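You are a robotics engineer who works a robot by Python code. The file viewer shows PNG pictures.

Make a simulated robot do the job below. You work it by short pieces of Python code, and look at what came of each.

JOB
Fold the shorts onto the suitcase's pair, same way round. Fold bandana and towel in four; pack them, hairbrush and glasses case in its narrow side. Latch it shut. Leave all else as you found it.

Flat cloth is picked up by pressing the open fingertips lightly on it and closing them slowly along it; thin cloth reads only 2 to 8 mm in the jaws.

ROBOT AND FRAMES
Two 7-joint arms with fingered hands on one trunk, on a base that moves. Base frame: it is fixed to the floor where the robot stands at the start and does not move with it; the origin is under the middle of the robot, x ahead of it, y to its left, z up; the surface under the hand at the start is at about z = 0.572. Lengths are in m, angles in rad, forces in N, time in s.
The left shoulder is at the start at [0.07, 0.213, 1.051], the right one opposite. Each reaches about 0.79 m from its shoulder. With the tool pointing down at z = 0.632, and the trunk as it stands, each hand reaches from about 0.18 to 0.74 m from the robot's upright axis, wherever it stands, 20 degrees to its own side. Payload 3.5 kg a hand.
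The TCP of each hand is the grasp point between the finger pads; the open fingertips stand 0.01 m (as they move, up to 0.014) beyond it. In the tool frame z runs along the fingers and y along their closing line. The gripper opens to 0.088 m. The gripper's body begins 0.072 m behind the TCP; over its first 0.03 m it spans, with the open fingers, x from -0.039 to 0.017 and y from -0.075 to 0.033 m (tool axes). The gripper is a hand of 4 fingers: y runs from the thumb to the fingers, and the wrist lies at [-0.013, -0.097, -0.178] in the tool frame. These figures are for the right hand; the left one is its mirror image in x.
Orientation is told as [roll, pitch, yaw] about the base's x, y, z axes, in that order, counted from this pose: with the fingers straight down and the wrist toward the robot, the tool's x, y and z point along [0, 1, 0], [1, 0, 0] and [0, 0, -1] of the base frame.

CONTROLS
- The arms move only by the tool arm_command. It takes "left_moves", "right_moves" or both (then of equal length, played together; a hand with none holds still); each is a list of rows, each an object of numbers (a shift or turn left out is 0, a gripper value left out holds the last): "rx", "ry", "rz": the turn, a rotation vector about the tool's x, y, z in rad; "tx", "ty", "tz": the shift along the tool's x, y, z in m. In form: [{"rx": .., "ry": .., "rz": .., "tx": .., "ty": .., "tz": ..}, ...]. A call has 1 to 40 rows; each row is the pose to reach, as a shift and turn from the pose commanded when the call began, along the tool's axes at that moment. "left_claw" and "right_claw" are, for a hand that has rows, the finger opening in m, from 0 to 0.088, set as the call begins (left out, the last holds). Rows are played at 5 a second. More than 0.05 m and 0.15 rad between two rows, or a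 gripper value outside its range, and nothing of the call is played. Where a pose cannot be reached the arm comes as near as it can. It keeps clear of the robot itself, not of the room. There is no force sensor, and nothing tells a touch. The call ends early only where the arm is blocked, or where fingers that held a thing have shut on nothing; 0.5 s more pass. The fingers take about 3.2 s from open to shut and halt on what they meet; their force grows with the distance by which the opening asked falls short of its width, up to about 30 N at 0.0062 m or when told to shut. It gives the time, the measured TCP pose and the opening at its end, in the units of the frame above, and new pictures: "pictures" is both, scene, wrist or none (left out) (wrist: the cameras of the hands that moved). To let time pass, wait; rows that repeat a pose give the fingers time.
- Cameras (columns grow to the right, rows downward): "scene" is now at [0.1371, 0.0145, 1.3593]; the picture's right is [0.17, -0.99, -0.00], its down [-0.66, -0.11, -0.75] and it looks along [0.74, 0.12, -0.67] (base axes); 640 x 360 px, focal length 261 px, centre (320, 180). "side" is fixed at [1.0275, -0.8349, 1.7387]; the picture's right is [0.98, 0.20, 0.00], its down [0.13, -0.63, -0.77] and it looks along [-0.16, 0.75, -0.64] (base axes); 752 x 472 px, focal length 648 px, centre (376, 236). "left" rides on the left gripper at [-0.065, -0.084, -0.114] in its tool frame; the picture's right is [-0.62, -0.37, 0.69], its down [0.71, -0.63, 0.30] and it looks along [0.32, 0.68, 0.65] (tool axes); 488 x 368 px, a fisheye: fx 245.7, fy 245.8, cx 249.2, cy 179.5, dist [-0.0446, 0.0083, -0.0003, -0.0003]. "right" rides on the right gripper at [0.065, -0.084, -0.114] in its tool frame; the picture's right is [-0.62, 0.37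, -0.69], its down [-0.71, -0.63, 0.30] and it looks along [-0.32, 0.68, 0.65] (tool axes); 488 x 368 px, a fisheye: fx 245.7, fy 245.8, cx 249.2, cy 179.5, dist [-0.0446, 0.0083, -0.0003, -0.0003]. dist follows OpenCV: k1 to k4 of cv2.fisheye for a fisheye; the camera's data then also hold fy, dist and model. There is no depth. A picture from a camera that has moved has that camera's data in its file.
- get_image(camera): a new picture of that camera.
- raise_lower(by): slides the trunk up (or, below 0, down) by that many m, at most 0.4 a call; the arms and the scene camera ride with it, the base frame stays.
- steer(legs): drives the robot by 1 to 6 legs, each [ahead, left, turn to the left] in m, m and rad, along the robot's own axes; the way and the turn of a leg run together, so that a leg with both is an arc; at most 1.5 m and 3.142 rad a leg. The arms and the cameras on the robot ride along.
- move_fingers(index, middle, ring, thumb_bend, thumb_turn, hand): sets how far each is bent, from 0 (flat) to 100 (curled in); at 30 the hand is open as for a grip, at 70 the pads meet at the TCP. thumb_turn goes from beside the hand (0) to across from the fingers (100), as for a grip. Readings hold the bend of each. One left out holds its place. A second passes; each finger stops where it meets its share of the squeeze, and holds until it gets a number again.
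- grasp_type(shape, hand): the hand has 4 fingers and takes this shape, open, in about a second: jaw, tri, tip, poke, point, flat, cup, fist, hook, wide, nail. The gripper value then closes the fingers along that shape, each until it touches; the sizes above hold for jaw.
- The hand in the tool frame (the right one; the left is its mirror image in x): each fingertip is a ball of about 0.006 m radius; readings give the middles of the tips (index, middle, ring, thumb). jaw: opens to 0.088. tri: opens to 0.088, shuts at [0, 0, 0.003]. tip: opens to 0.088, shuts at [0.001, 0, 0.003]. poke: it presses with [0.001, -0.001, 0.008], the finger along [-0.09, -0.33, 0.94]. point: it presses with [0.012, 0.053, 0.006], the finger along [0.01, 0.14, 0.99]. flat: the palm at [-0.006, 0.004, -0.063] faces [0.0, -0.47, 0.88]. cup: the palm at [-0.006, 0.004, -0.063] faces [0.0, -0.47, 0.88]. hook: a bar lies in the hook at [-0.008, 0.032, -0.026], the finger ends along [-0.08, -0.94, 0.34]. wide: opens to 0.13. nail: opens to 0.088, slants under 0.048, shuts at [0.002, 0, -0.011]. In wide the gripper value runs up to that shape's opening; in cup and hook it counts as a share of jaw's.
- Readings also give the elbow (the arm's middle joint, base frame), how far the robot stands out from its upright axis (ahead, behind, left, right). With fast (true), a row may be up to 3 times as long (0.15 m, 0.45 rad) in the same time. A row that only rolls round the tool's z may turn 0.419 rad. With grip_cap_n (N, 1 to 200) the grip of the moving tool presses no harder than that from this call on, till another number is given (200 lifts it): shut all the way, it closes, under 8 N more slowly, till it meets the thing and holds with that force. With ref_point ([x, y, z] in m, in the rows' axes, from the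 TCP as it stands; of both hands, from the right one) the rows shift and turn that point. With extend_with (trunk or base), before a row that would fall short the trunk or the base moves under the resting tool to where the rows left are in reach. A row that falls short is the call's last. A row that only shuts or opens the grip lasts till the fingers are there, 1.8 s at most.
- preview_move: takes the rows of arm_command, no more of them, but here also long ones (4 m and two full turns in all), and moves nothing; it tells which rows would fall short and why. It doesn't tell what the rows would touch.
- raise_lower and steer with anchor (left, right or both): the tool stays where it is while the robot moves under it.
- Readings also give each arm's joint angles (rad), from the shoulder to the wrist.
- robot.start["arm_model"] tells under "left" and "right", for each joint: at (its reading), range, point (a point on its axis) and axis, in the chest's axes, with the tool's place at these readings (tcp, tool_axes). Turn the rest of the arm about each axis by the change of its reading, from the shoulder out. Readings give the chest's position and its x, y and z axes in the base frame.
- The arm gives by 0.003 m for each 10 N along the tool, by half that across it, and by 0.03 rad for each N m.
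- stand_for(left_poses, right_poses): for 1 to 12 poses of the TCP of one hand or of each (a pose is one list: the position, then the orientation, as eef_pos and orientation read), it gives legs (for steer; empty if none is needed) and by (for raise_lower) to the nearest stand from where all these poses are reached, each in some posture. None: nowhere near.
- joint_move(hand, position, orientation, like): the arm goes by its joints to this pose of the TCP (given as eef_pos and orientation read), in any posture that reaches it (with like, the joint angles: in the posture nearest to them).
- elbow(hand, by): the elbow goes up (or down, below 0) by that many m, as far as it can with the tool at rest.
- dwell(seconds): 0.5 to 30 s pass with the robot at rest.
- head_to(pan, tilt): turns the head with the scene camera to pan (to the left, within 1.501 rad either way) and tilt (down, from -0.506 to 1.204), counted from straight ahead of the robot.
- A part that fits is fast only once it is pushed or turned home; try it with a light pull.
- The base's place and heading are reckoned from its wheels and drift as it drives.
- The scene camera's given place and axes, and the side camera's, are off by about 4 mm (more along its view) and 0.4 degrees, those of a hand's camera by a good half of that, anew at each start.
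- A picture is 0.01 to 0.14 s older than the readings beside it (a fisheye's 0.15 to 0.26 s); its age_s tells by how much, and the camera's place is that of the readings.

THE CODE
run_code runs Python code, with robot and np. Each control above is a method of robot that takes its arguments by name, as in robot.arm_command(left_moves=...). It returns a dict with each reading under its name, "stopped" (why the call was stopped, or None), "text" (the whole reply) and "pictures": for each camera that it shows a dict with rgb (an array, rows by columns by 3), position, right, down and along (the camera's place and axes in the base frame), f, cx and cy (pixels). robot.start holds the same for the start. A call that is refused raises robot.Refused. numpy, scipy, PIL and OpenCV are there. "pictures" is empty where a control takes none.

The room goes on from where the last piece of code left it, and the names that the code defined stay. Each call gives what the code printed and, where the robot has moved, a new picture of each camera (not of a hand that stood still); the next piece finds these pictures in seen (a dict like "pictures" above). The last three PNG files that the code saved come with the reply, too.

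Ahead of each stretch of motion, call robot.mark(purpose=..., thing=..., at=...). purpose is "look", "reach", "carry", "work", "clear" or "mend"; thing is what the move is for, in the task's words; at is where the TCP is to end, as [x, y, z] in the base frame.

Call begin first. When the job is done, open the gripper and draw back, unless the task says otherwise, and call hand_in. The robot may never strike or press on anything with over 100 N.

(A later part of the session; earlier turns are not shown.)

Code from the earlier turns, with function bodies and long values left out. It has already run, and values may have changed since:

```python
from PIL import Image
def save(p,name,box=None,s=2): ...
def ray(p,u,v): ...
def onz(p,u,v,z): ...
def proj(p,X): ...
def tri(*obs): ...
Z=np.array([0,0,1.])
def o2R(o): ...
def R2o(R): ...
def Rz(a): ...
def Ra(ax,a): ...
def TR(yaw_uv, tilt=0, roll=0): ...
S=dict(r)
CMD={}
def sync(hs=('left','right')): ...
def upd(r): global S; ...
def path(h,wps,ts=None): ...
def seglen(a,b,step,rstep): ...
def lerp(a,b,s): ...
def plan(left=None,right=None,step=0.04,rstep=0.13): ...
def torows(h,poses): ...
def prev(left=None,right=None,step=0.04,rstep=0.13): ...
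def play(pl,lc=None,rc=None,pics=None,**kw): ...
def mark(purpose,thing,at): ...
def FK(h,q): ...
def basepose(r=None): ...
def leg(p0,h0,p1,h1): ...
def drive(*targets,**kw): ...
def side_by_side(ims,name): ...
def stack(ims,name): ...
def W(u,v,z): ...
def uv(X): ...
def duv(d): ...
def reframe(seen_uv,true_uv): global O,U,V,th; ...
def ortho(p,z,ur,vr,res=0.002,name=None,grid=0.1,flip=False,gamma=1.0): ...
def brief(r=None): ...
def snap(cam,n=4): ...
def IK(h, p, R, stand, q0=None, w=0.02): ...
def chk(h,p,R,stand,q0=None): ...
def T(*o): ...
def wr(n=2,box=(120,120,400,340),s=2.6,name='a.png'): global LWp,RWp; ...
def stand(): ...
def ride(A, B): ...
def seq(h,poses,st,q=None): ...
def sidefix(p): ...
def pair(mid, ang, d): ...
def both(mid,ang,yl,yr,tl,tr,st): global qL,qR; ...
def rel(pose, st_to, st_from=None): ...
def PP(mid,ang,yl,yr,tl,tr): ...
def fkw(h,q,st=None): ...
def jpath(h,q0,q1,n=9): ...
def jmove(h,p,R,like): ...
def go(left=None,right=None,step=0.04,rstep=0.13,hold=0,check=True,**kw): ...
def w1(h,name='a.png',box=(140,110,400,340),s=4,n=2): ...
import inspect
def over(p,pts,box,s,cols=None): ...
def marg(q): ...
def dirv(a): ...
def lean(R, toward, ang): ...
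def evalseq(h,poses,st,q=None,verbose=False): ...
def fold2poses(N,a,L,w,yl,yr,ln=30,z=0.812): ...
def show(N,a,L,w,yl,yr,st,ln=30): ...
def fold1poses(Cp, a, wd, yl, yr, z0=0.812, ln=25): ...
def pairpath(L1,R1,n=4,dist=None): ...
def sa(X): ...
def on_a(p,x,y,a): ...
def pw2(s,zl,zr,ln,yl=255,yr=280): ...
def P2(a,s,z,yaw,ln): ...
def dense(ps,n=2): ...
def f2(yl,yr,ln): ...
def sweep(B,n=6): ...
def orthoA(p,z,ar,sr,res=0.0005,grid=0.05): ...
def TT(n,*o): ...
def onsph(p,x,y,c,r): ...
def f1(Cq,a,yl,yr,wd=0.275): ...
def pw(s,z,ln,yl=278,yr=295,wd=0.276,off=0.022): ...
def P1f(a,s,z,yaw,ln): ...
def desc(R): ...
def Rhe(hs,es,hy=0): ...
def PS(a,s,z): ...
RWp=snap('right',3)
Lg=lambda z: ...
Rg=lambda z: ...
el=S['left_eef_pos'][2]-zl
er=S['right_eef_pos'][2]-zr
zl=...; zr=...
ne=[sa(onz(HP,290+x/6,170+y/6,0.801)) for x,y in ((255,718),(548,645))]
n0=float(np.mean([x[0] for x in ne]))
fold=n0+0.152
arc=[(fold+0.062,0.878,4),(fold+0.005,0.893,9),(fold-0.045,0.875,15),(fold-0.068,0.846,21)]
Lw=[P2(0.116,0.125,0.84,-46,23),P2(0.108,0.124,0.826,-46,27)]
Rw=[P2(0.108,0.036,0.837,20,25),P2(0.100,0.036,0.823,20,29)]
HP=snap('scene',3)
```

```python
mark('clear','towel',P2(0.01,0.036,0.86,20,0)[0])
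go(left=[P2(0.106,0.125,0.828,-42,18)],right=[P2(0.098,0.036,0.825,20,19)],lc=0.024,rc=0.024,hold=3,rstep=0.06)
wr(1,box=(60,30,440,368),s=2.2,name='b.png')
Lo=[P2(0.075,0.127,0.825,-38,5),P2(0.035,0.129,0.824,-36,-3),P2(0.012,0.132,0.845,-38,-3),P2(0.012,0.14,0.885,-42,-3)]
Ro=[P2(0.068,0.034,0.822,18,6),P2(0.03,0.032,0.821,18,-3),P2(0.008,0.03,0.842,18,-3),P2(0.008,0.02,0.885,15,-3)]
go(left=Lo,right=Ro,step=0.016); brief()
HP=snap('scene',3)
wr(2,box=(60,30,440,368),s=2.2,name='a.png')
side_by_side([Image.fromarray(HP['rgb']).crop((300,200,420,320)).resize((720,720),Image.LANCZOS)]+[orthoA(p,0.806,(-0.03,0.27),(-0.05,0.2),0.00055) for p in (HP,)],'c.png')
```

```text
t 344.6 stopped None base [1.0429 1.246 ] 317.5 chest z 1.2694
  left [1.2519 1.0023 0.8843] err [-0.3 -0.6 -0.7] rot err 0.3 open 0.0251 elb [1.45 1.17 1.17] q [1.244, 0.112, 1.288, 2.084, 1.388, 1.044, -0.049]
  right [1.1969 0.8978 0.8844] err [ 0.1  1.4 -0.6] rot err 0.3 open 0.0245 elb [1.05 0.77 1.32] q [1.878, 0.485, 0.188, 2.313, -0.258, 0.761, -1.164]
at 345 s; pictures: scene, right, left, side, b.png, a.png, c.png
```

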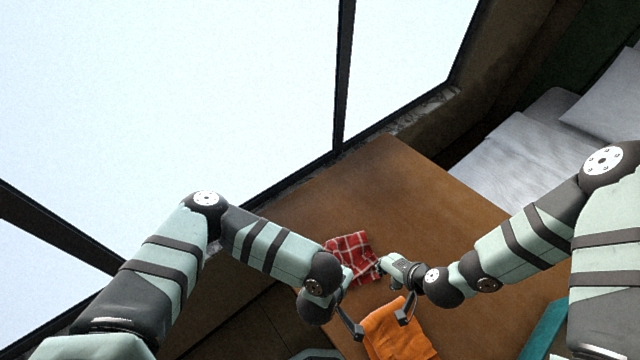

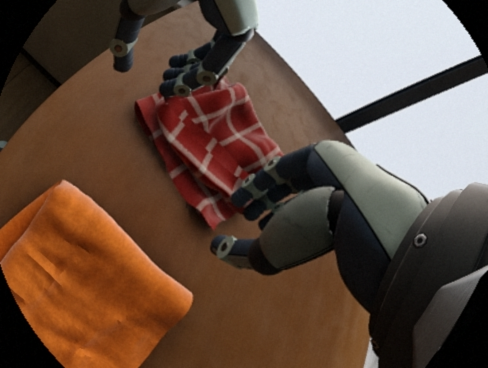

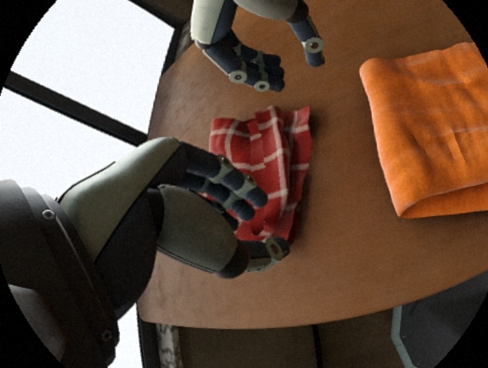

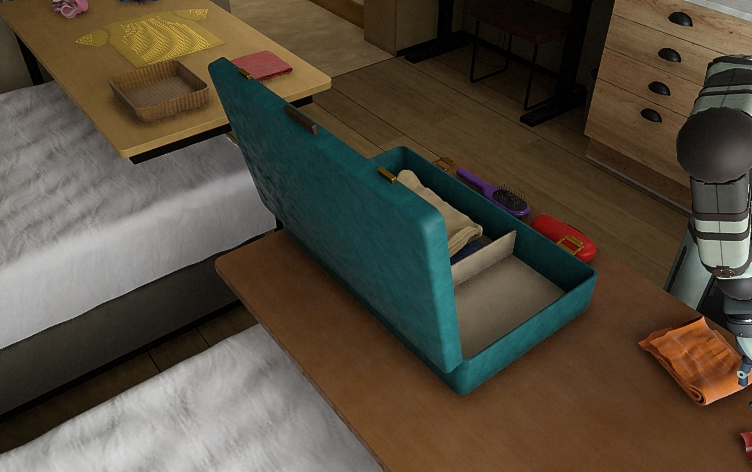

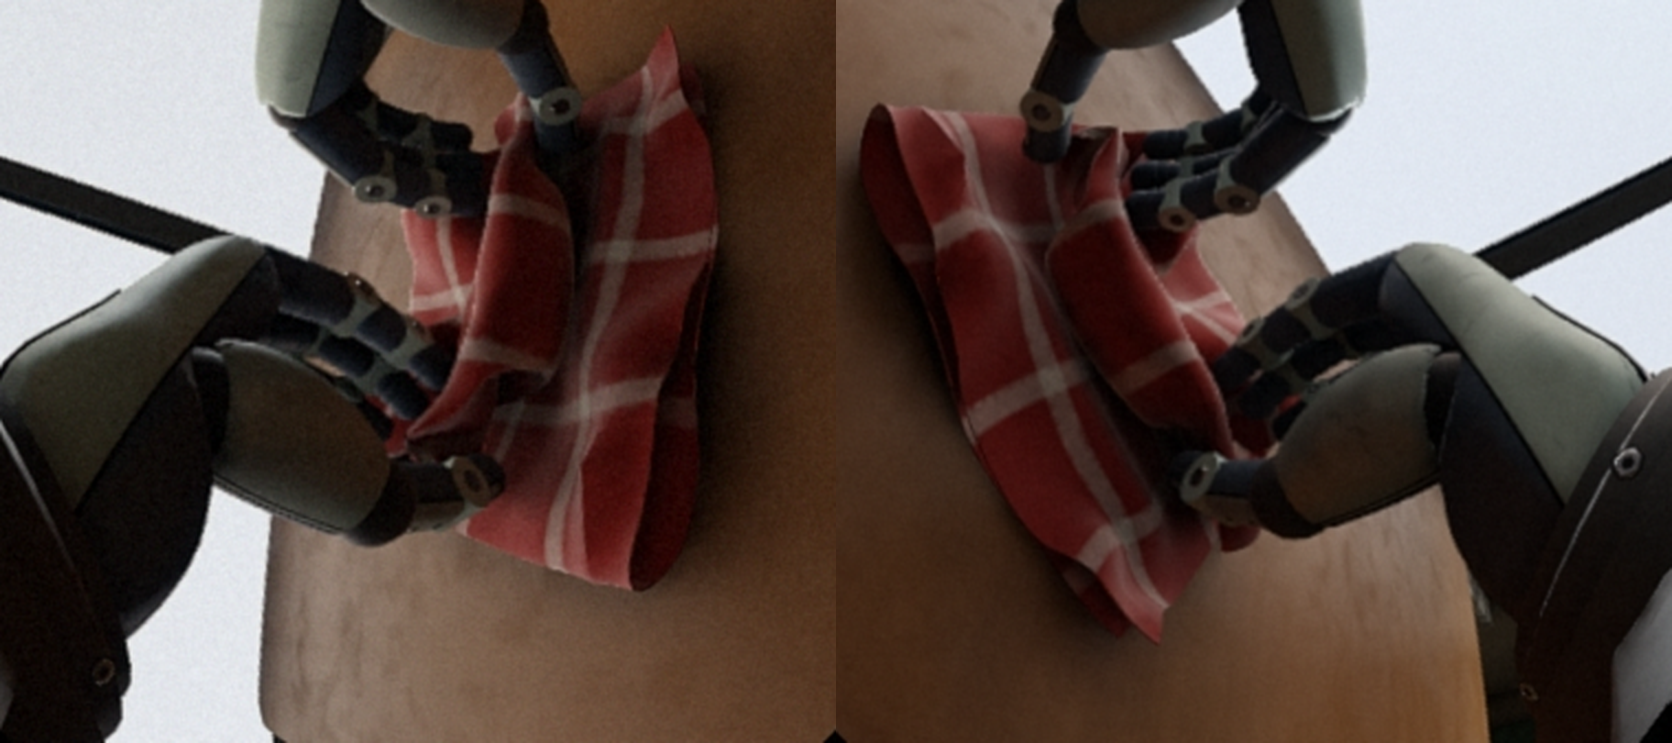

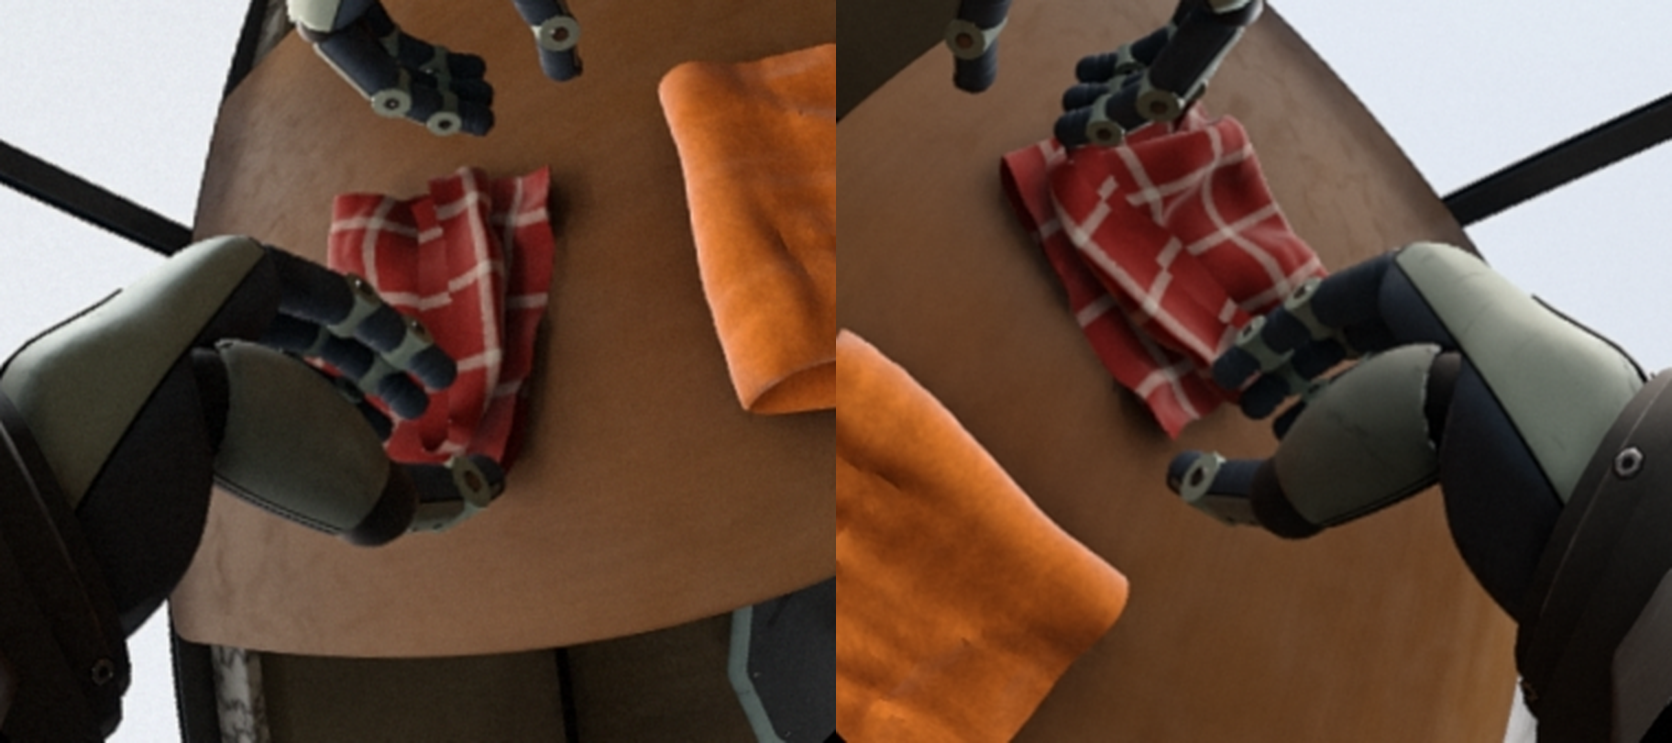

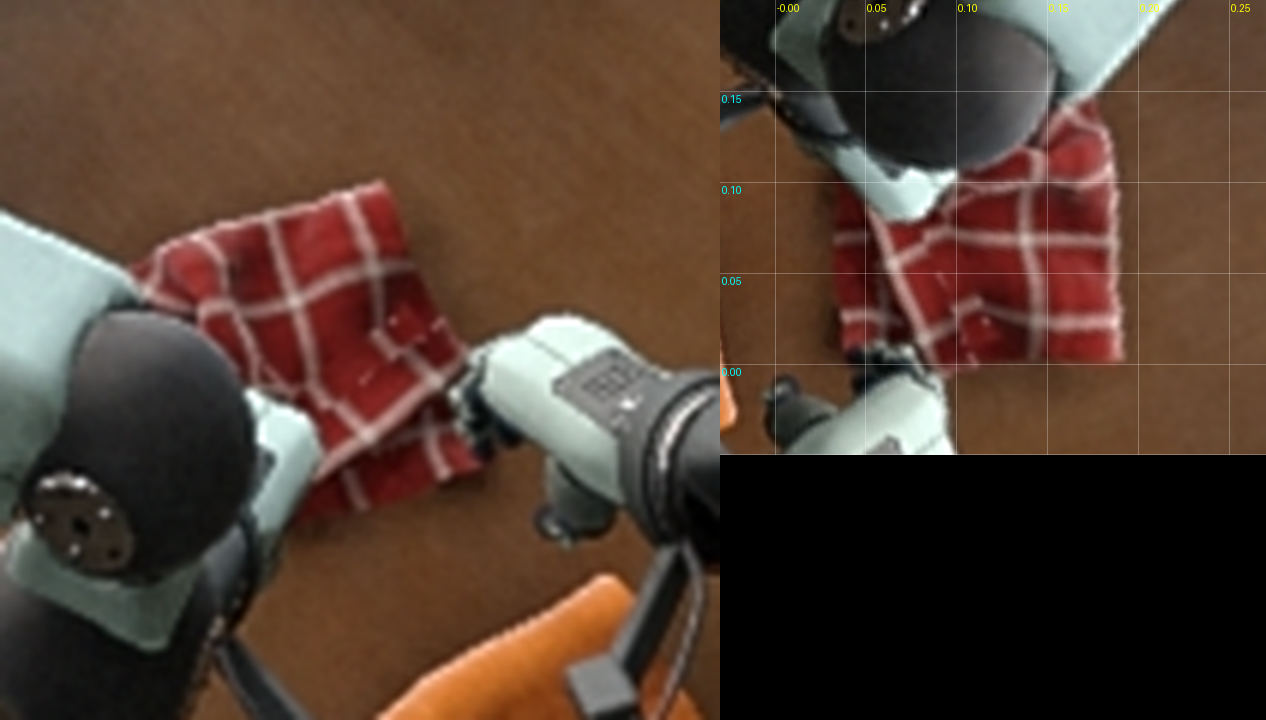

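```python
HP=snap('scene',4); LWp=snap('left',4); RWp=snap('right',4)
side_by_side([ortho(p,0.815,(0.98,1.48),(0.76,1.1),0.0008,None,grid=0.05) for p in (HP,LWp,RWp)],'a.png')
print('bandana spine far',T((LWp,60+662/2.2,30+80/2.2),(RWp,60+(1128-836)/2.2,30+590/2.2),(HP,402,296)))
print('bandana spine near',T((LWp,60+748/2.2,30+408/2.2),(RWp,60+(843-836)/2.2,30+329/2.2),(HP,358,326)))
```

```text
bandana spine far (array([1.1468, 0.8737, 0.8271]), array([0.0012, 0.0032, 0.0028]))
bandana spine near (array([1.1732, 1.0102, 0.8153]), array([0.003 , 0.0015, 0.0038]))
at 345 s; pictures: a.png
```

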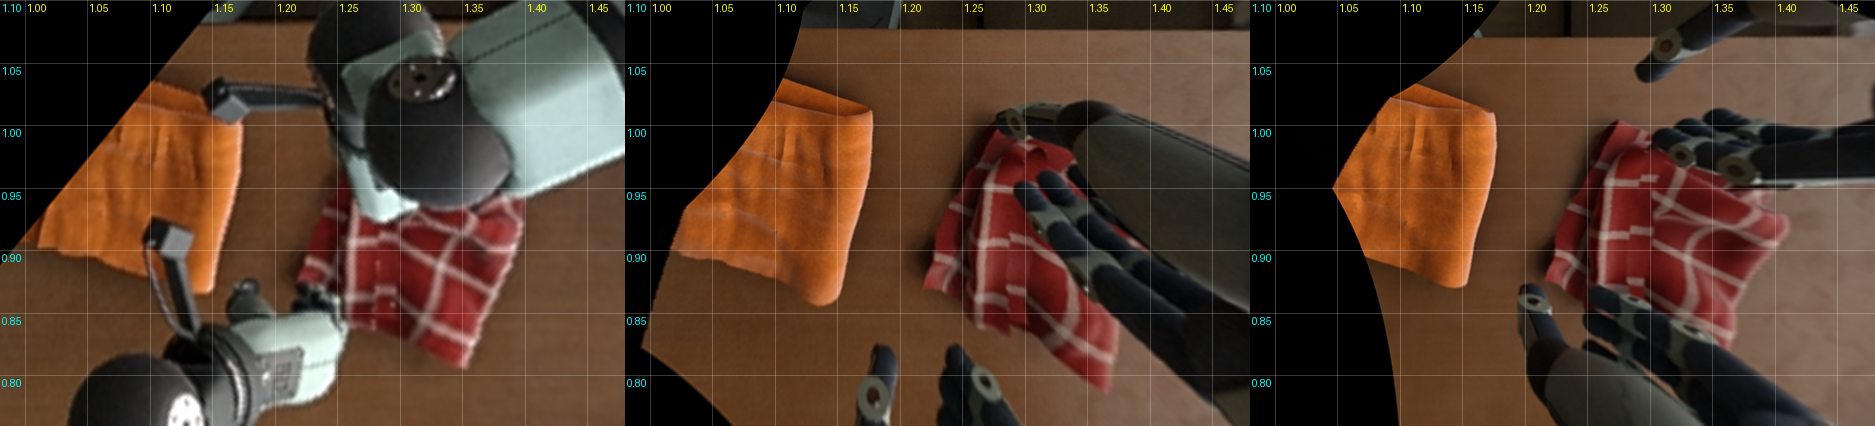

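```python
Rb=lean(TR(350),350,-5); Pb=W(1.147,0.946,0.0); Rt=lean(TR(333),333,-4); Pt=W(1.364,0.877,0.0)
Lw=[(W(1.33,0.95,0.885),lean(TR(310),310,-3)),(Pt+Z*0.85,Rt)]; Rw=[(W(1.15,0.925,0.88),Rb),(Pb+Z*0.858,Rb)]
seq('left',Lw+[(Pt+Z*0.81,Rt),(Pt+Z*1.05,Rt)],stand()); seq('right',Rw+[(Pb+Z*0.81,Rb),(Pb+Z*1.03,Rb)],stand())
mark('reach','bandana and towel',Pb+Z*0.81)
go(left=Lw,right=Rw,lc=0.036,rc=0.046,step=0.035); brief()
LWp=snap('left',3); RWp=snap('right',3); HP=snap('scene',3)
side_by_side([Image.fromarray((255*(p['rgb']/255.)**0.75).astype('u1')).resize((854,644),Image.LANCZOS) for p in (LWp,RWp)],'a.png')
side_by_side([ortho(LWp,0.812,(1.2,1.48),(0.76,1.04),0.0005,None,grid=0.05),ortho(RWp,0.815,(0.97,1.25),(0.82,1.1),0.0005,None,grid=0.05),ortho(HP,0.808,(1.2,1.48),(0.76,1.04),0.0005,None,grid=0.05)],'b.png')
```

```text
left [1.33  0.95  0.885] err 0.000 0.00 q [ 1.28  0.11  1.37  1.79  1.38  0.92 -0.04] elb [1.45 1.17 1.18]
left [1.364 0.877 0.85 ] err 0.000 0.00 q [ 1.21 -0.14  1.41  1.13  1.29  0.85 -0.05] elb [1.39 1.12 1.17]
left [1.364 0.877 0.81 ] err 0.000 0.00 q [ 1.16 -0.17  1.32  1.03  1.12  0.83 -0.15] elb [1.38 1.12 1.15]
left [1.364 0.877 1.05 ] err 0.000 0.00 q [ 1.91 -0.17  1.28  1.51  1.45  0.18  0.37] elb [1.39 1.11 1.36]
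right [1.15  0.925 0.88 ] err 0.000 0.00 q [ 1.78  0.61  0.14  2.43 -0.4   0.87 -1.45] elb [1.02 0.75 1.29]
right [1.147 0.946 0.858] err 0.000 0.00 q [ 1.61  0.6   0.19  2.39 -0.52  0.95 -1.58] elb [1.03 0.75 1.25]
right [1.147 0.946 0.81 ] err 0.000 0.00 q [ 1.44  0.55  0.22  2.23 -0.6   0.91 -1.61] elb [1.04 0.76 1.21]
right [1.147 0.946 1.03 ] err 0.047 0.23 q [ 1.28  0.99  1.99  2.49  1.45  0.16 -0.73] elb [0.93 0.75 1.23]
t 346.6 stopped None base [1.0429 1.246 ] 317.5 chest z 1.2689
  left [1.3641 0.8761 0.8493] err [ 0.1 -0.9 -0.7] rot err 0.3 open 0.0347 elb [1.39 1.11 1.19] q [1.333, -0.182, 1.21, 1.168, 1.239, 0.672, 0.098]
  right [1.1471 0.947  0.8581] err [0.1 1.  0.1] rot err 0.3 open 0.0446 elb [1.03 0.76 1.25] q [1.616, 0.572, 0.199, 2.4, -0.513, 0.97, -1.553]
at 347 s; pictures: scene, right, left, side, a.png, b.png
```

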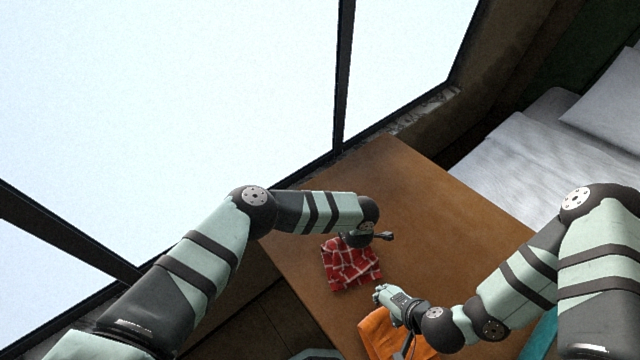

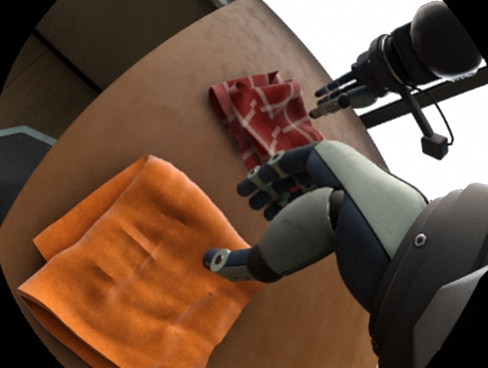

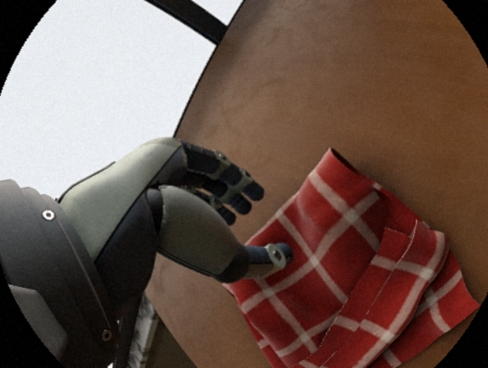

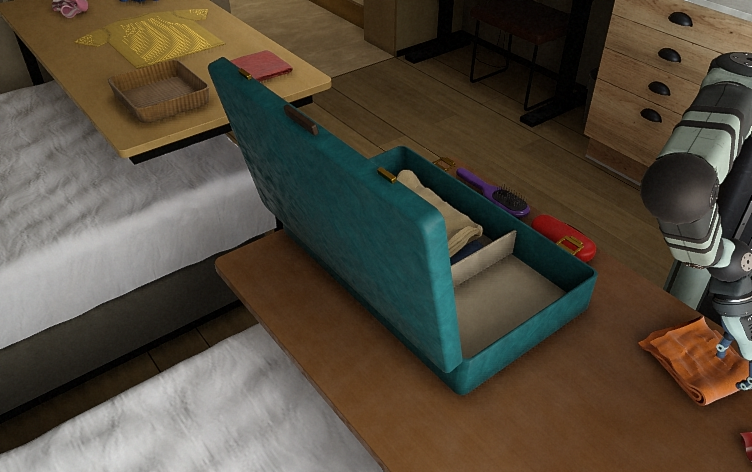

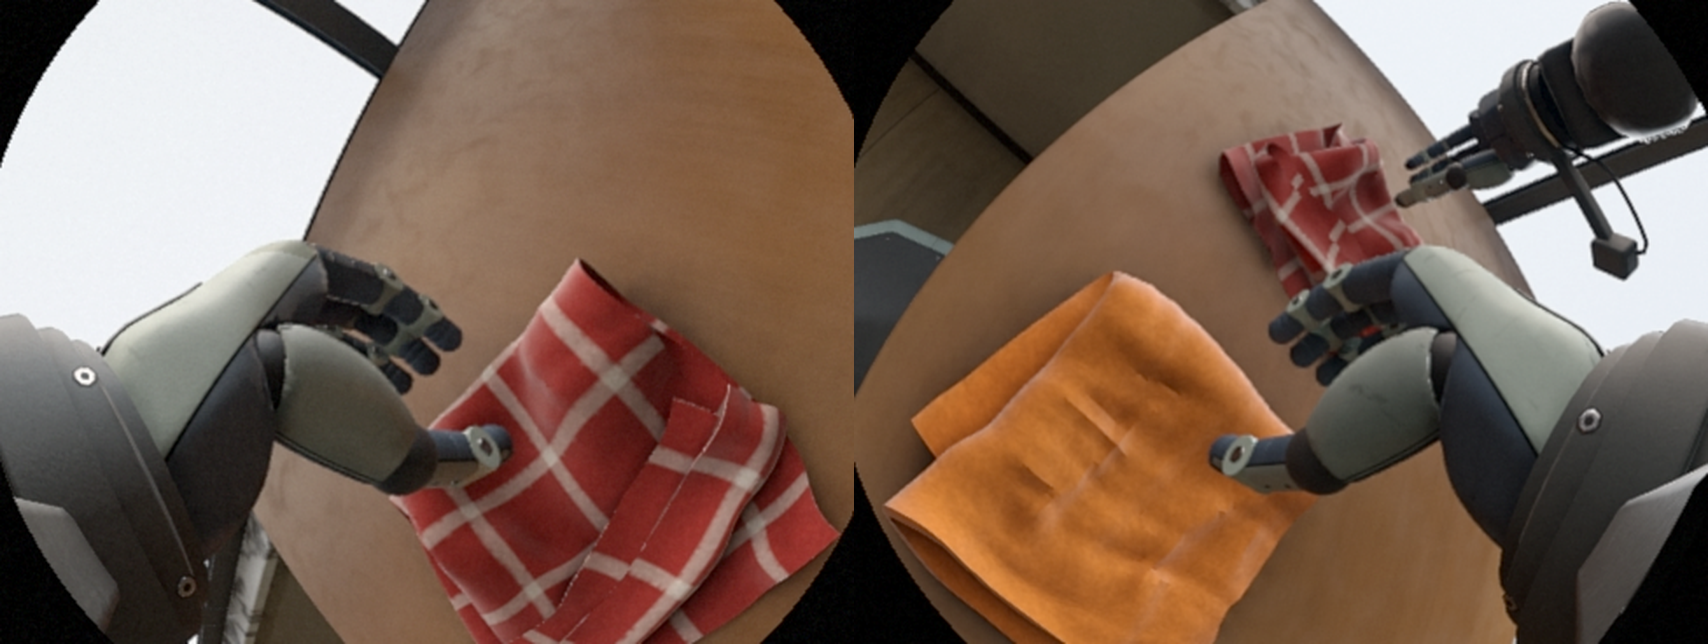

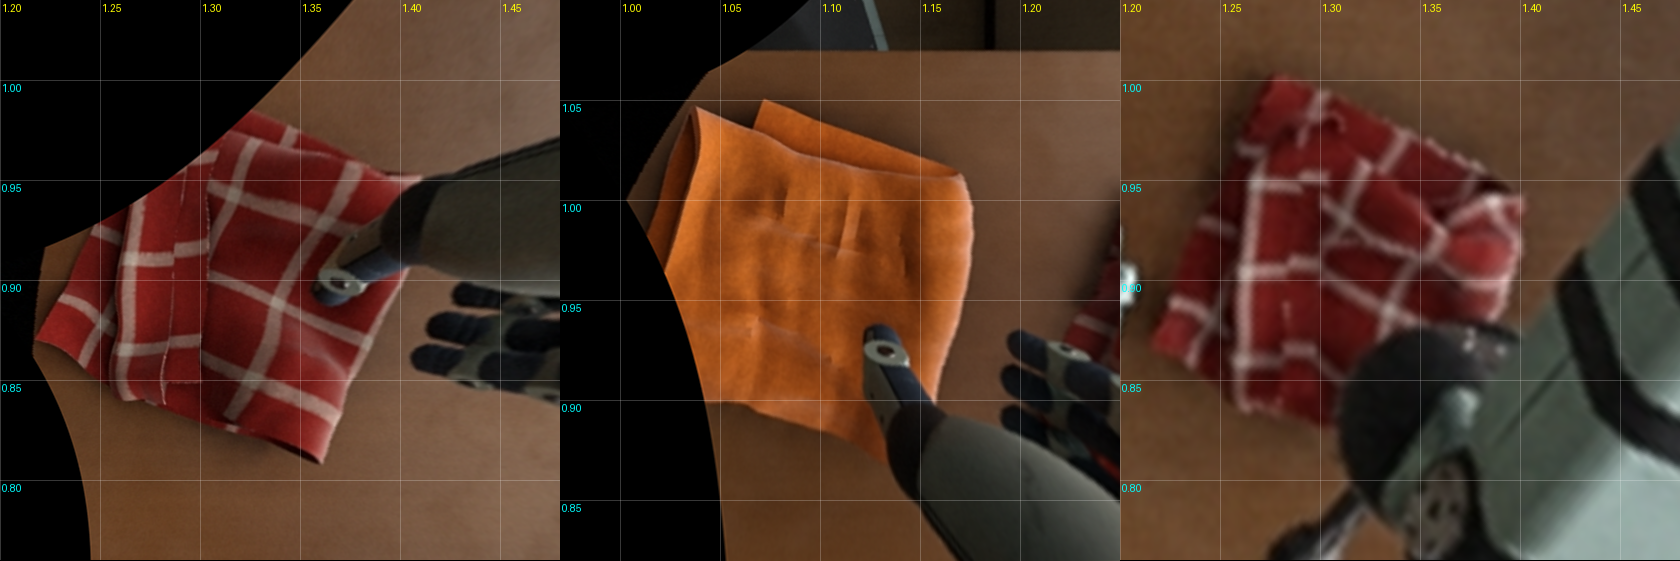

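```python
Pb=W(1.147,0.948,0); Pt=W(1.368,0.881,0); zl,zr=0.809,0.808
go(left=[(Pt+Z*0.83,Rt),(Pt+Z*zl,Rt)],right=[(Pb+Z*0.833,Rb),(Pb+Z*zr,Rb)],step=[0.025,0.012],hold=1); brief()
wr(1,box=(130,120,400,340),s=3,name='b.png')
```

```text
t 348.2 stopped None base [1.0429 1.246 ] 317.5 chest z 1.269
  left [1.3688 0.8801 0.8117] err [ 0.8 -0.9  2.7] rot err 0.5 open 0.035 elb [1.38 1.11 1.17] q [1.264, -0.197, 1.124, 1.075, 1.105, 0.677, 0.024]
  right [1.148  0.9502 0.8129] err [1.  2.2 4.9] rot err 0.5 open 0.0459 elb [1.04 0.76 1.21] q [1.466, 0.52, 0.234, 2.241, -0.546, 0.937, -1.546]
at 348 s; pictures: scene, right, left, side, b.png
```

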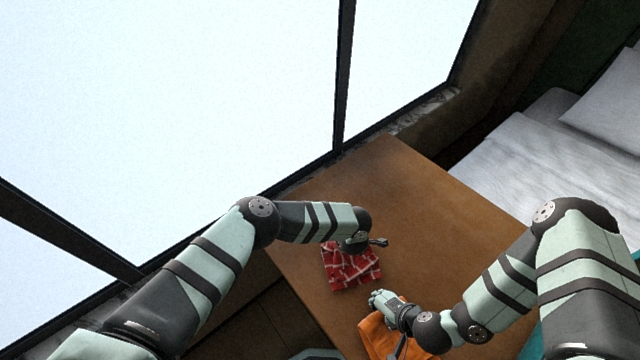

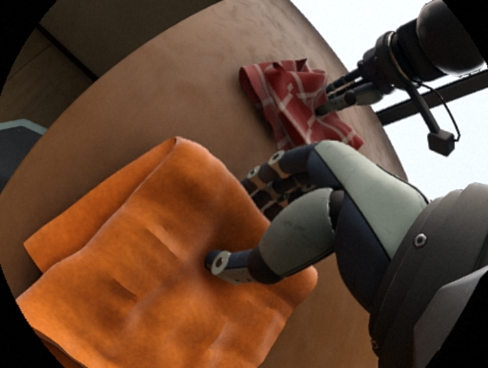

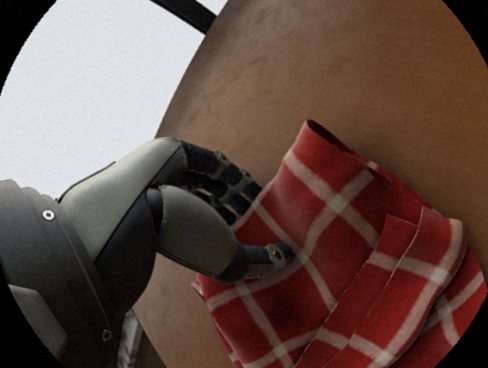

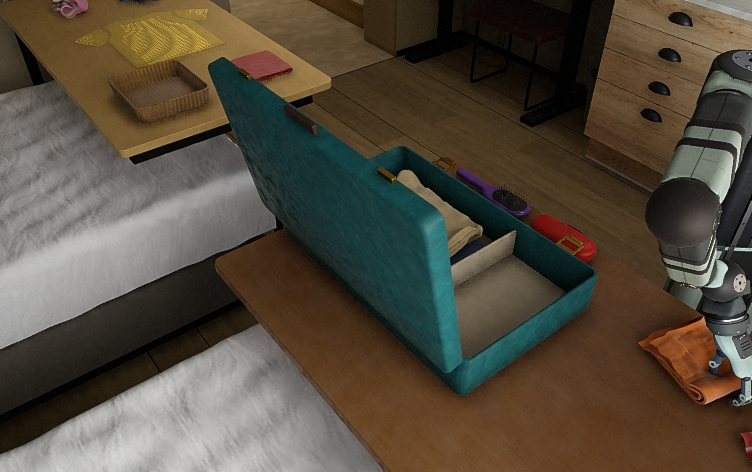

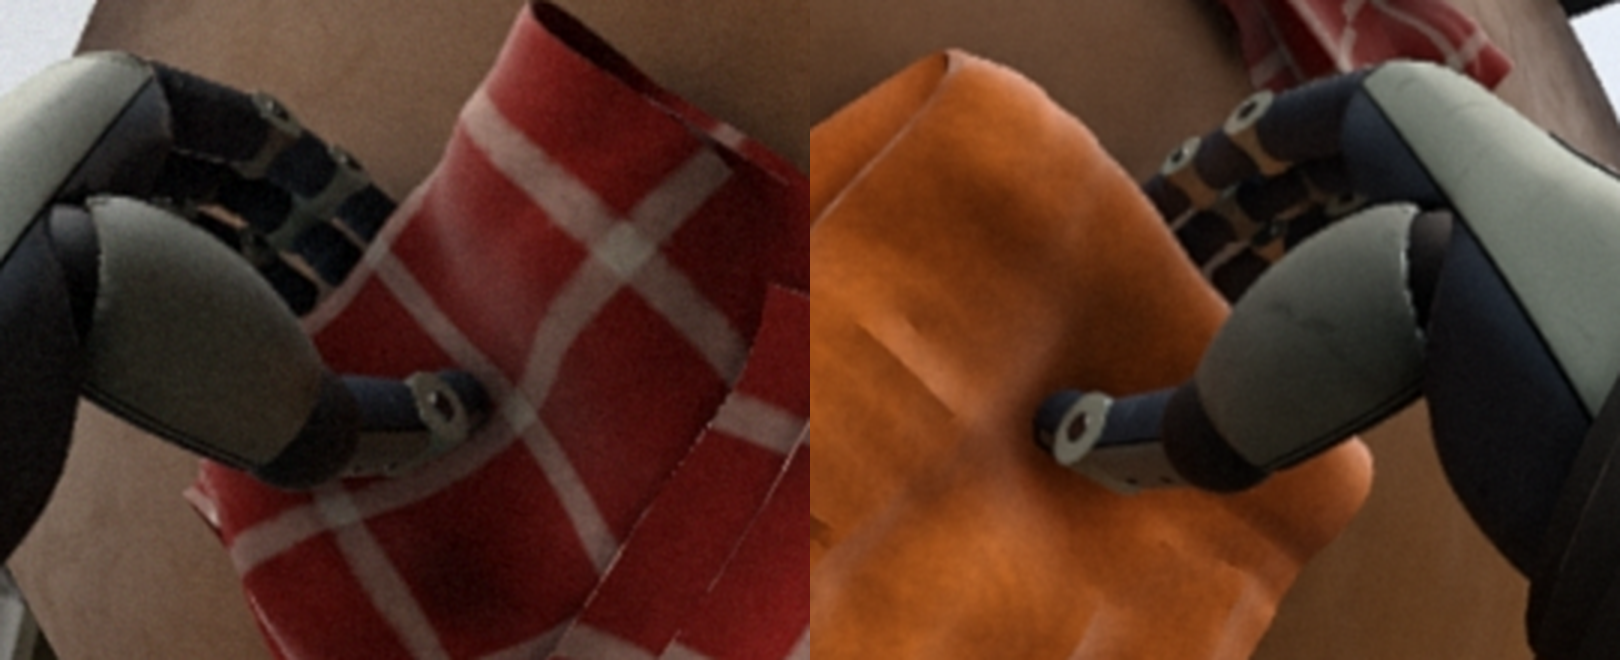

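```python
go(left=[CMD['left']],right=[CMD['right']],lc=0,rc=0,hold=7)
mark('carry','bandana and towel',W(0.768,0.64,0.84))
Lw=[(W(1.362,0.884,0.86),Rt),(W(1.365,0.885,0.92),lean(TR(328),328,-6))]; Rw=[(W(1.145,0.945,0.86),Rb),(W(1.155,0.925,0.92),lean(TR(345),345,-10))]
seq('right',Rw,stand())
go(left=Lw,right=Rw,step=0.02); brief()
wr(1,box=(40,30,440,368),s=2.1,name='a.png')
```

```text
right [1.145 0.945 0.86 ] err 0.000 0.00 q [ 1.62  0.59  0.17  2.4  -0.55  0.94 -1.6 ] elb [1.03 0.75 1.25]
right [1.155 0.925 0.92 ] err 0.006 0.02 q [ 2.02 -0.24 -0.27  2.49 -0.73  0.79 -0.76] elb [1.2  0.9  1.37]
t 354.0 stopped None base [1.0429 1.246 ] 317.5 chest z 1.2697
  left [1.3647 0.8852 0.9199] err [-0.3  0.2 -0.1] rot err 0.3 open 0.0 elb [1.4  1.11 1.27] q [1.606, -0.14, 1.145, 1.44, 1.267, 0.443, 0.225]
  right [1.1561 0.9247 0.9198] err [ 1.1 -0.3 -0.2] rot err 0.3 open 0.0 elb [1.09 0.8  1.38] q [2.056, 0.298, 0.168, 2.519, -0.023, 0.833, -0.737]
at 355 s; pictures: scene, right, left, side, a.png
```

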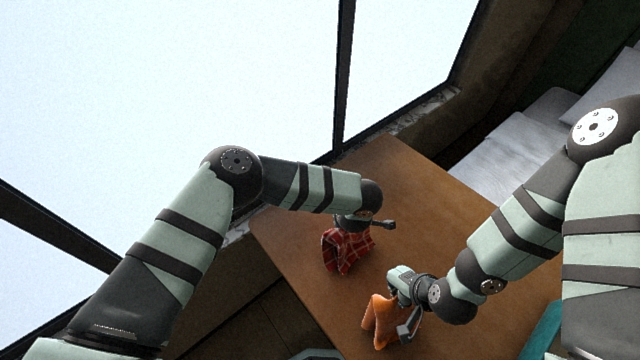

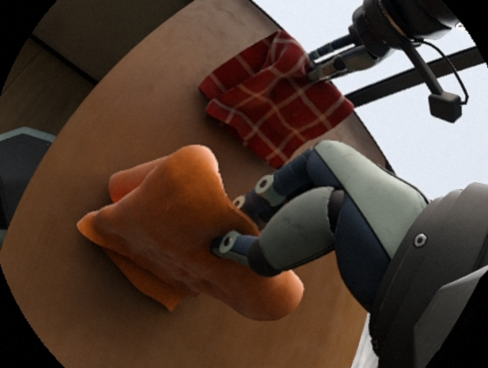

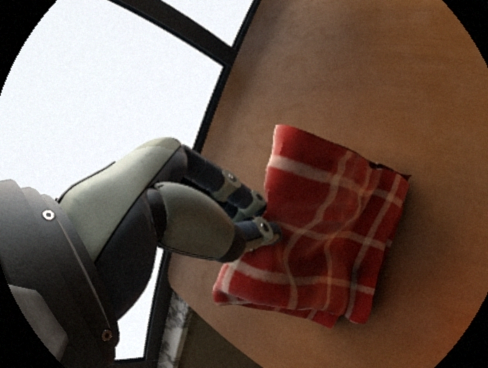

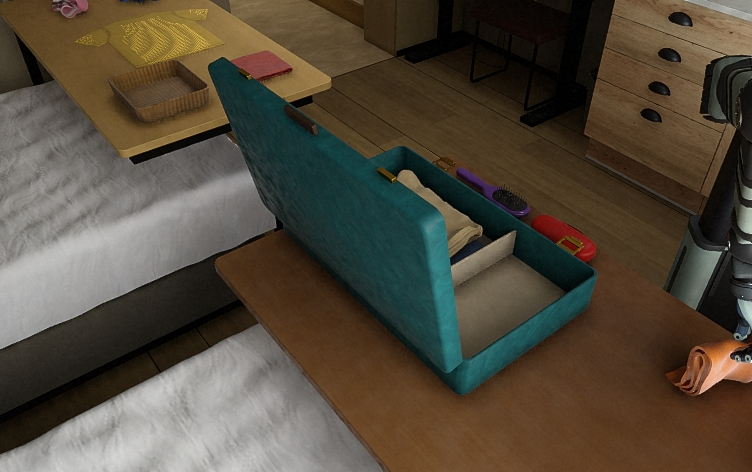

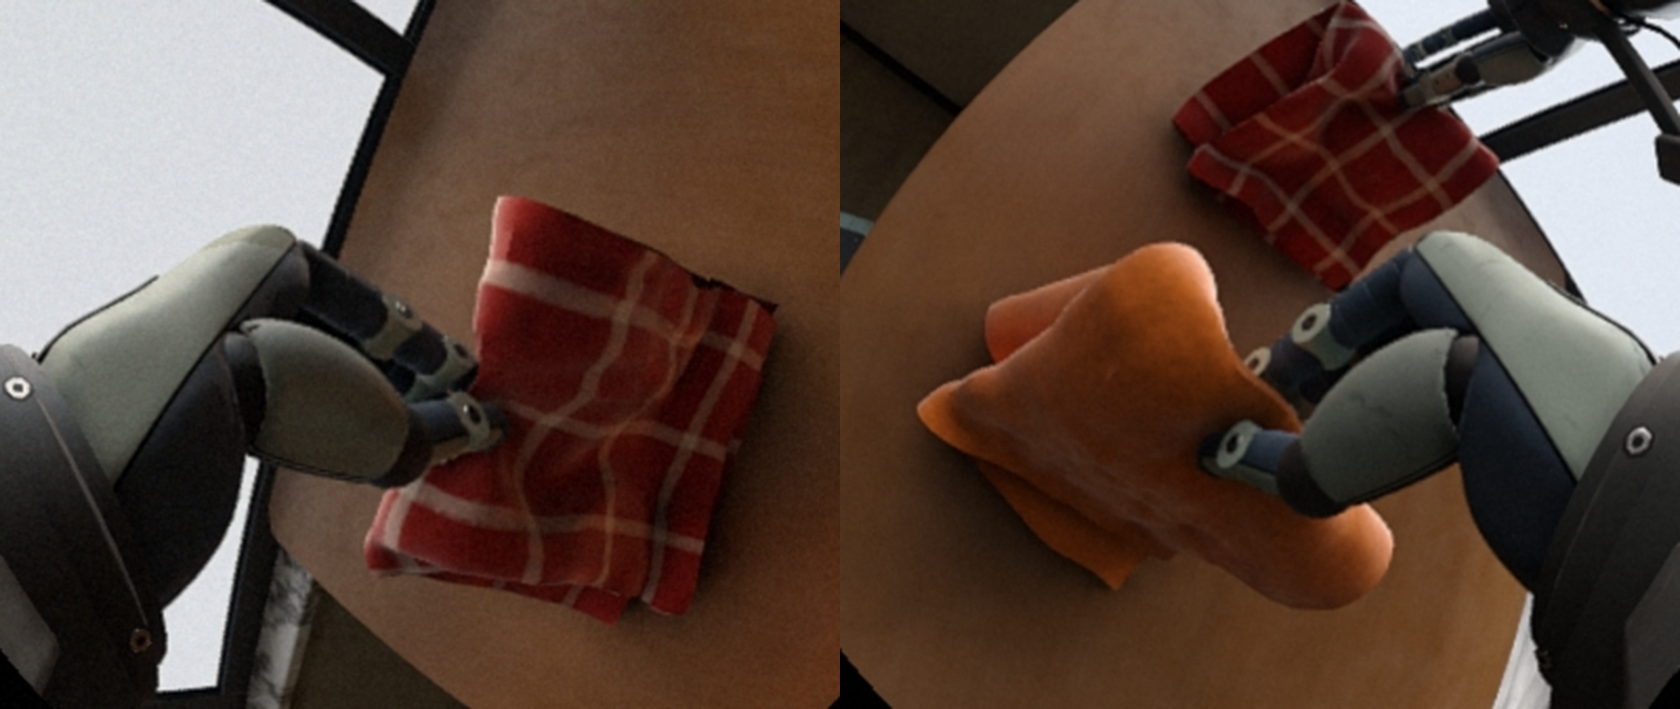

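```python
uc=0.768
RP=[(W(uc,0.82,1.07),TR(270,5)),(W(uc,0.80,0.965),TR(270,5)),(W(uc,0.73,0.90),TR(270,5)),(W(uc,0.645,0.835),TR(270,0))]
LP=[(W(uc,0.89,1.06),TR(270,-5)),(W(uc,0.87,0.97),TR(270,-5)),(W(uc,0.82,0.90),TR(270,-5)),(W(uc,0.765,0.85),TR(270,-8))]
out=[]
for u0 in (0.68,0.74,0.80,0.86):
  for v0 in (1.22,1.27,1.32):
    for hd in (262,270,280):
      for cz in (1.2,1.268):
        st=(u0,v0,hd,cz); l=evalseq('left',LP,st); r=evalseq('right',RP,st)
        out.append((round(min(l[0],r[0])-10*max(l[1],r[1]),2),st,round(l[0],2),round(l[1],3),round(r[0],2),round(r[1],3)))
for o in sorted(out,key=lambda x:-x[0])[:10]: print(o)
st=sorted(out,key=lambda x:-x[0])[0][1]
evalseq('left',LP,st,verbose=True); evalseq('right',RP,st,verbose=True);
```

```text
(np.float64(0.16), (0.8, 1.32, 270, 1.2), np.float64(0.16), np.float64(0.0), np.float64(0.2), np.float64(0.0))
(np.float64(0.14), (0.68, 1.27, 280, 1.2), np.float64(0.23), np.float64(0.0), np.float64(0.14), np.float64(0.0))
(np.float64(0.14), (0.8, 1.27, 270, 1.2), np.float64(0.14), np.float64(0.0), np.float64(0.27), np.float64(0.0))
(np.float64(0.13), (0.74, 1.27, 280, 1.2), np.float64(0.13), np.float64(0.0), np.float64(0.31), np.float64(0.0))
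(np.float64(0.12), (0.86, 1.27, 262, 1.2), np.float64(0.12), np.float64(0.0), np.float64(0.26), np.float64(0.0))
(np.float64(0.12), (0.86, 1.32, 262, 1.2), np.float64(0.16), np.float64(0.0), np.float64(0.12), np.float64(0.0))
(np.float64(0.11), (0.74, 1.32, 280, 1.2), np.float64(0.11), np.float64(0.0), np.float64(0.3), np.float64(0.0))
(np.float64(0.1), (0.8, 1.22, 262, 1.2), np.float64(0.13), np.float64(0.0), np.float64(0.1), np.float64(0.0))
(np.float64(0.09), (0.74, 1.22, 280, 1.2), np.float64(0.09), np.float64(0.0), np.float64(0.18), np.float64(0.0))
(np.float64(0.09), (0.74, 1.27, 270, 1.2), np.float64(0.2), np.float64(0.0), np.float64(0.09), np.float64(0.0))
left [0.768 0.89  1.06 ] err 0.000 0.00 [ 2.44 -0.05  1.1   1.97  1.01 -0.11  0.4 ] [0.97 1.05 1.42]
left [0.768 0.87  0.97 ] err 0.000 0.00 [ 2.22 -0.14  0.95  1.9   0.94  0.1   0.41] [0.95 1.01 1.36]
left [0.768 0.82  0.9  ] err 0.000 0.00 [ 2.01 -0.2   0.79  1.65  0.82  0.17  0.25] [0.93 0.98 1.3 ]
left [0.768 0.765 0.85 ] err 0.000 0.00 [ 1.81 -0.24  0.66  1.27  0.7   0.03  0.05] [0.92 0.97 1.25]
right [0.768 0.82  1.07 ] err 0.000 0.00 [2.42 0.12 0.96 1.99 0.97 0.12 0.23] [0.58 1.04 1.41]
right [0.768 0.8   0.965] err 0.000 0.00 [2.15 0.03 0.82 1.9  0.88 0.36 0.22] [0.6  0.99 1.35]
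right [0.768 0.73  0.9  ] err 0.000 0.00 [ 1.93 -0.03  0.68  1.52  0.69  0.34  0.  ] [0.62 0.96 1.28]
right [0.768 0.645 0.835] err 0.000 0.00 [ 1.57 -0.2   0.51  0.73  0.52 -0.09 -0.23] [0.66 0.96 1.18]
at 355 s; pictures: none, as the robot has not moved
```

```python
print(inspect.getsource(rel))
SA=(0.90,1.23,270); SB=(0.66,1.31,270)
evalseq('right',RP,SA+(1.268,),verbose=True); evalseq('left',LP,SB+(1.268,),verbose=True)
Rc_=rel((W(uc,0.81,1.085),TR(270,3)),SA); Lc_=rel((W(uc,0.885,1.075),TR(270,-3)),SB)
Rw=[(W(1.19,0.89,0.99),lean(TR(335),335,-6)),Rc_]; Lw=[(W(1.38,0.92,0.99),lean(TR(322),322,-5)),Lc_]
seq('right',Rw,stand()); seq('left',Lw,stand())
```

```text
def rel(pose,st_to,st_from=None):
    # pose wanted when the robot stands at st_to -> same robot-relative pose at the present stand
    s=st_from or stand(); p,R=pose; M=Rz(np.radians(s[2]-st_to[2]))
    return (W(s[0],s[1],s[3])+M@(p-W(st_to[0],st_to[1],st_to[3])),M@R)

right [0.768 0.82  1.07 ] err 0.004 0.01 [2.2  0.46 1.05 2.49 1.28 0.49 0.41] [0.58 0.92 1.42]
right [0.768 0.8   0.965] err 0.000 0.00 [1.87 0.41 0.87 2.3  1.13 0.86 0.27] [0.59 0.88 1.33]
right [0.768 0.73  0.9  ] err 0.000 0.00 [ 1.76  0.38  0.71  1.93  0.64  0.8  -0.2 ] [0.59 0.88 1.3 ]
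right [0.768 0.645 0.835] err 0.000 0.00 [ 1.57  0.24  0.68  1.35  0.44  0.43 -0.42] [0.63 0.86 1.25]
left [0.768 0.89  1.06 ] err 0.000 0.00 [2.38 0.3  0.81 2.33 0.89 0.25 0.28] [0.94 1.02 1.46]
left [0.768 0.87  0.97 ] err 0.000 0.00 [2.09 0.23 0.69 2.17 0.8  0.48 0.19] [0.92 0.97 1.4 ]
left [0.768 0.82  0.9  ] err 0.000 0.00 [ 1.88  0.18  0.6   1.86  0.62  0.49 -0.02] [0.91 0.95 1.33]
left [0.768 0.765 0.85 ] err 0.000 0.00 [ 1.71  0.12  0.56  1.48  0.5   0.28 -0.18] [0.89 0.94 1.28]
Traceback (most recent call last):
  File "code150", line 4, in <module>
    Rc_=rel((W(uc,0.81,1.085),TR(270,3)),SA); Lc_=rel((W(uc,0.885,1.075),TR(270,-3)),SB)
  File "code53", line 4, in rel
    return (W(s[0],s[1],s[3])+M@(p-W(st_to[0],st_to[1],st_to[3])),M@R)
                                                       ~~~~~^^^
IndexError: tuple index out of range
at 355 s; pictures: none, as the robot has not moved
```

```python
SA=(0.89,1.255,270,1.269); SB=(0.66,1.32,270,1.269)
Rc_=rel((W(uc,0.80,1.085),TR(270,0)),SA); Lc_=rel((W(uc,0.885,1.075),TR(270,-3)),SB)
Rw=[(W(1.21,0.885,0.985),lean(TR(335),335,-8)),Rc_]; Lw=[(W(1.40,0.93,0.99),lean(TR(322),322,-5)),Lc_]
seq('right',Rw,stand()); seq('left',Lw,stand())
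go(left=Lw,right=Rw,step=0.025); brief()
sweep(SA[:3],5)
wr(1,box=(40,30,440,368),s=2.1,name='a.png')
```

```text
right [1.21  0.885 0.985] err 0.000 0.00 q [ 2.37  0.17  0.22  2.47  0.13  0.55 -0.29] elb [1.09 0.86 1.46]
right [1.296 0.849 1.086] err 0.000 0.00 q [ 2.66 -0.    0.4   2.29  0.37  0.23  0.27] elb [1.08 0.94 1.52]
left [1.4  0.93 0.99] err 0.000 0.00 q [1.77 0.11 1.22 1.79 1.31 0.42 0.19] elb [1.46 1.16 1.32]
left [1.437 1.032 1.076] err 0.000 0.00 q [2.01 0.52 1.3  2.28 1.39 0.32 0.18] elb [1.51 1.28 1.38]
t 357.7 stopped None base [1.0429 1.246 ] 317.5 chest z 1.2687
  left [1.436  1.0313 1.0754] err [-0.7 -0.7 -0.3] rot err 0.2 open 0.0 elb [1.48 1.28 1.42] q [2.197, 0.461, 1.089, 2.286, 1.187, 0.276, 0.194]
  right [1.2956 0.8499 1.0852] err [-0.5  1.1 -0.5] rot err 0.2 open 0.0 elb [1.08 0.95 1.52] q [2.684, -0.051, 0.37, 2.297, 0.318, 0.229, 0.291]
[1.04 1.25] [1.44 1.03 1.08] [1.3  0.85 1.09] [1.48 1.28 1.42] [1.08 0.95 1.52]
[1.01 1.24] [1.36 0.96 1.08] [1.2  0.81 1.09] [1.45 1.2  1.42] [1.   0.94 1.52]
[0.98 1.23] [1.28 0.9  1.08] [1.09 0.78 1.09] [1.41 1.12 1.42] [0.92 0.95 1.52]
[0.95 1.24] [1.19 0.86 1.08] [0.98 0.77 1.09] [1.35 1.05 1.42] [0.84 0.96 1.52]
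[0.92 1.24] [1.1  0.83 1.08] [0.87 0.78 1.09] [1.28 1.   1.42] [0.77 0.99 1.52]
[0.89 1.25] [1.   0.82 1.08] [0.77 0.8  1.09] [1.21 0.95 1.42] [0.7  1.03 1.52]
at 358 s; pictures: scene, right, left, side, a.png
```

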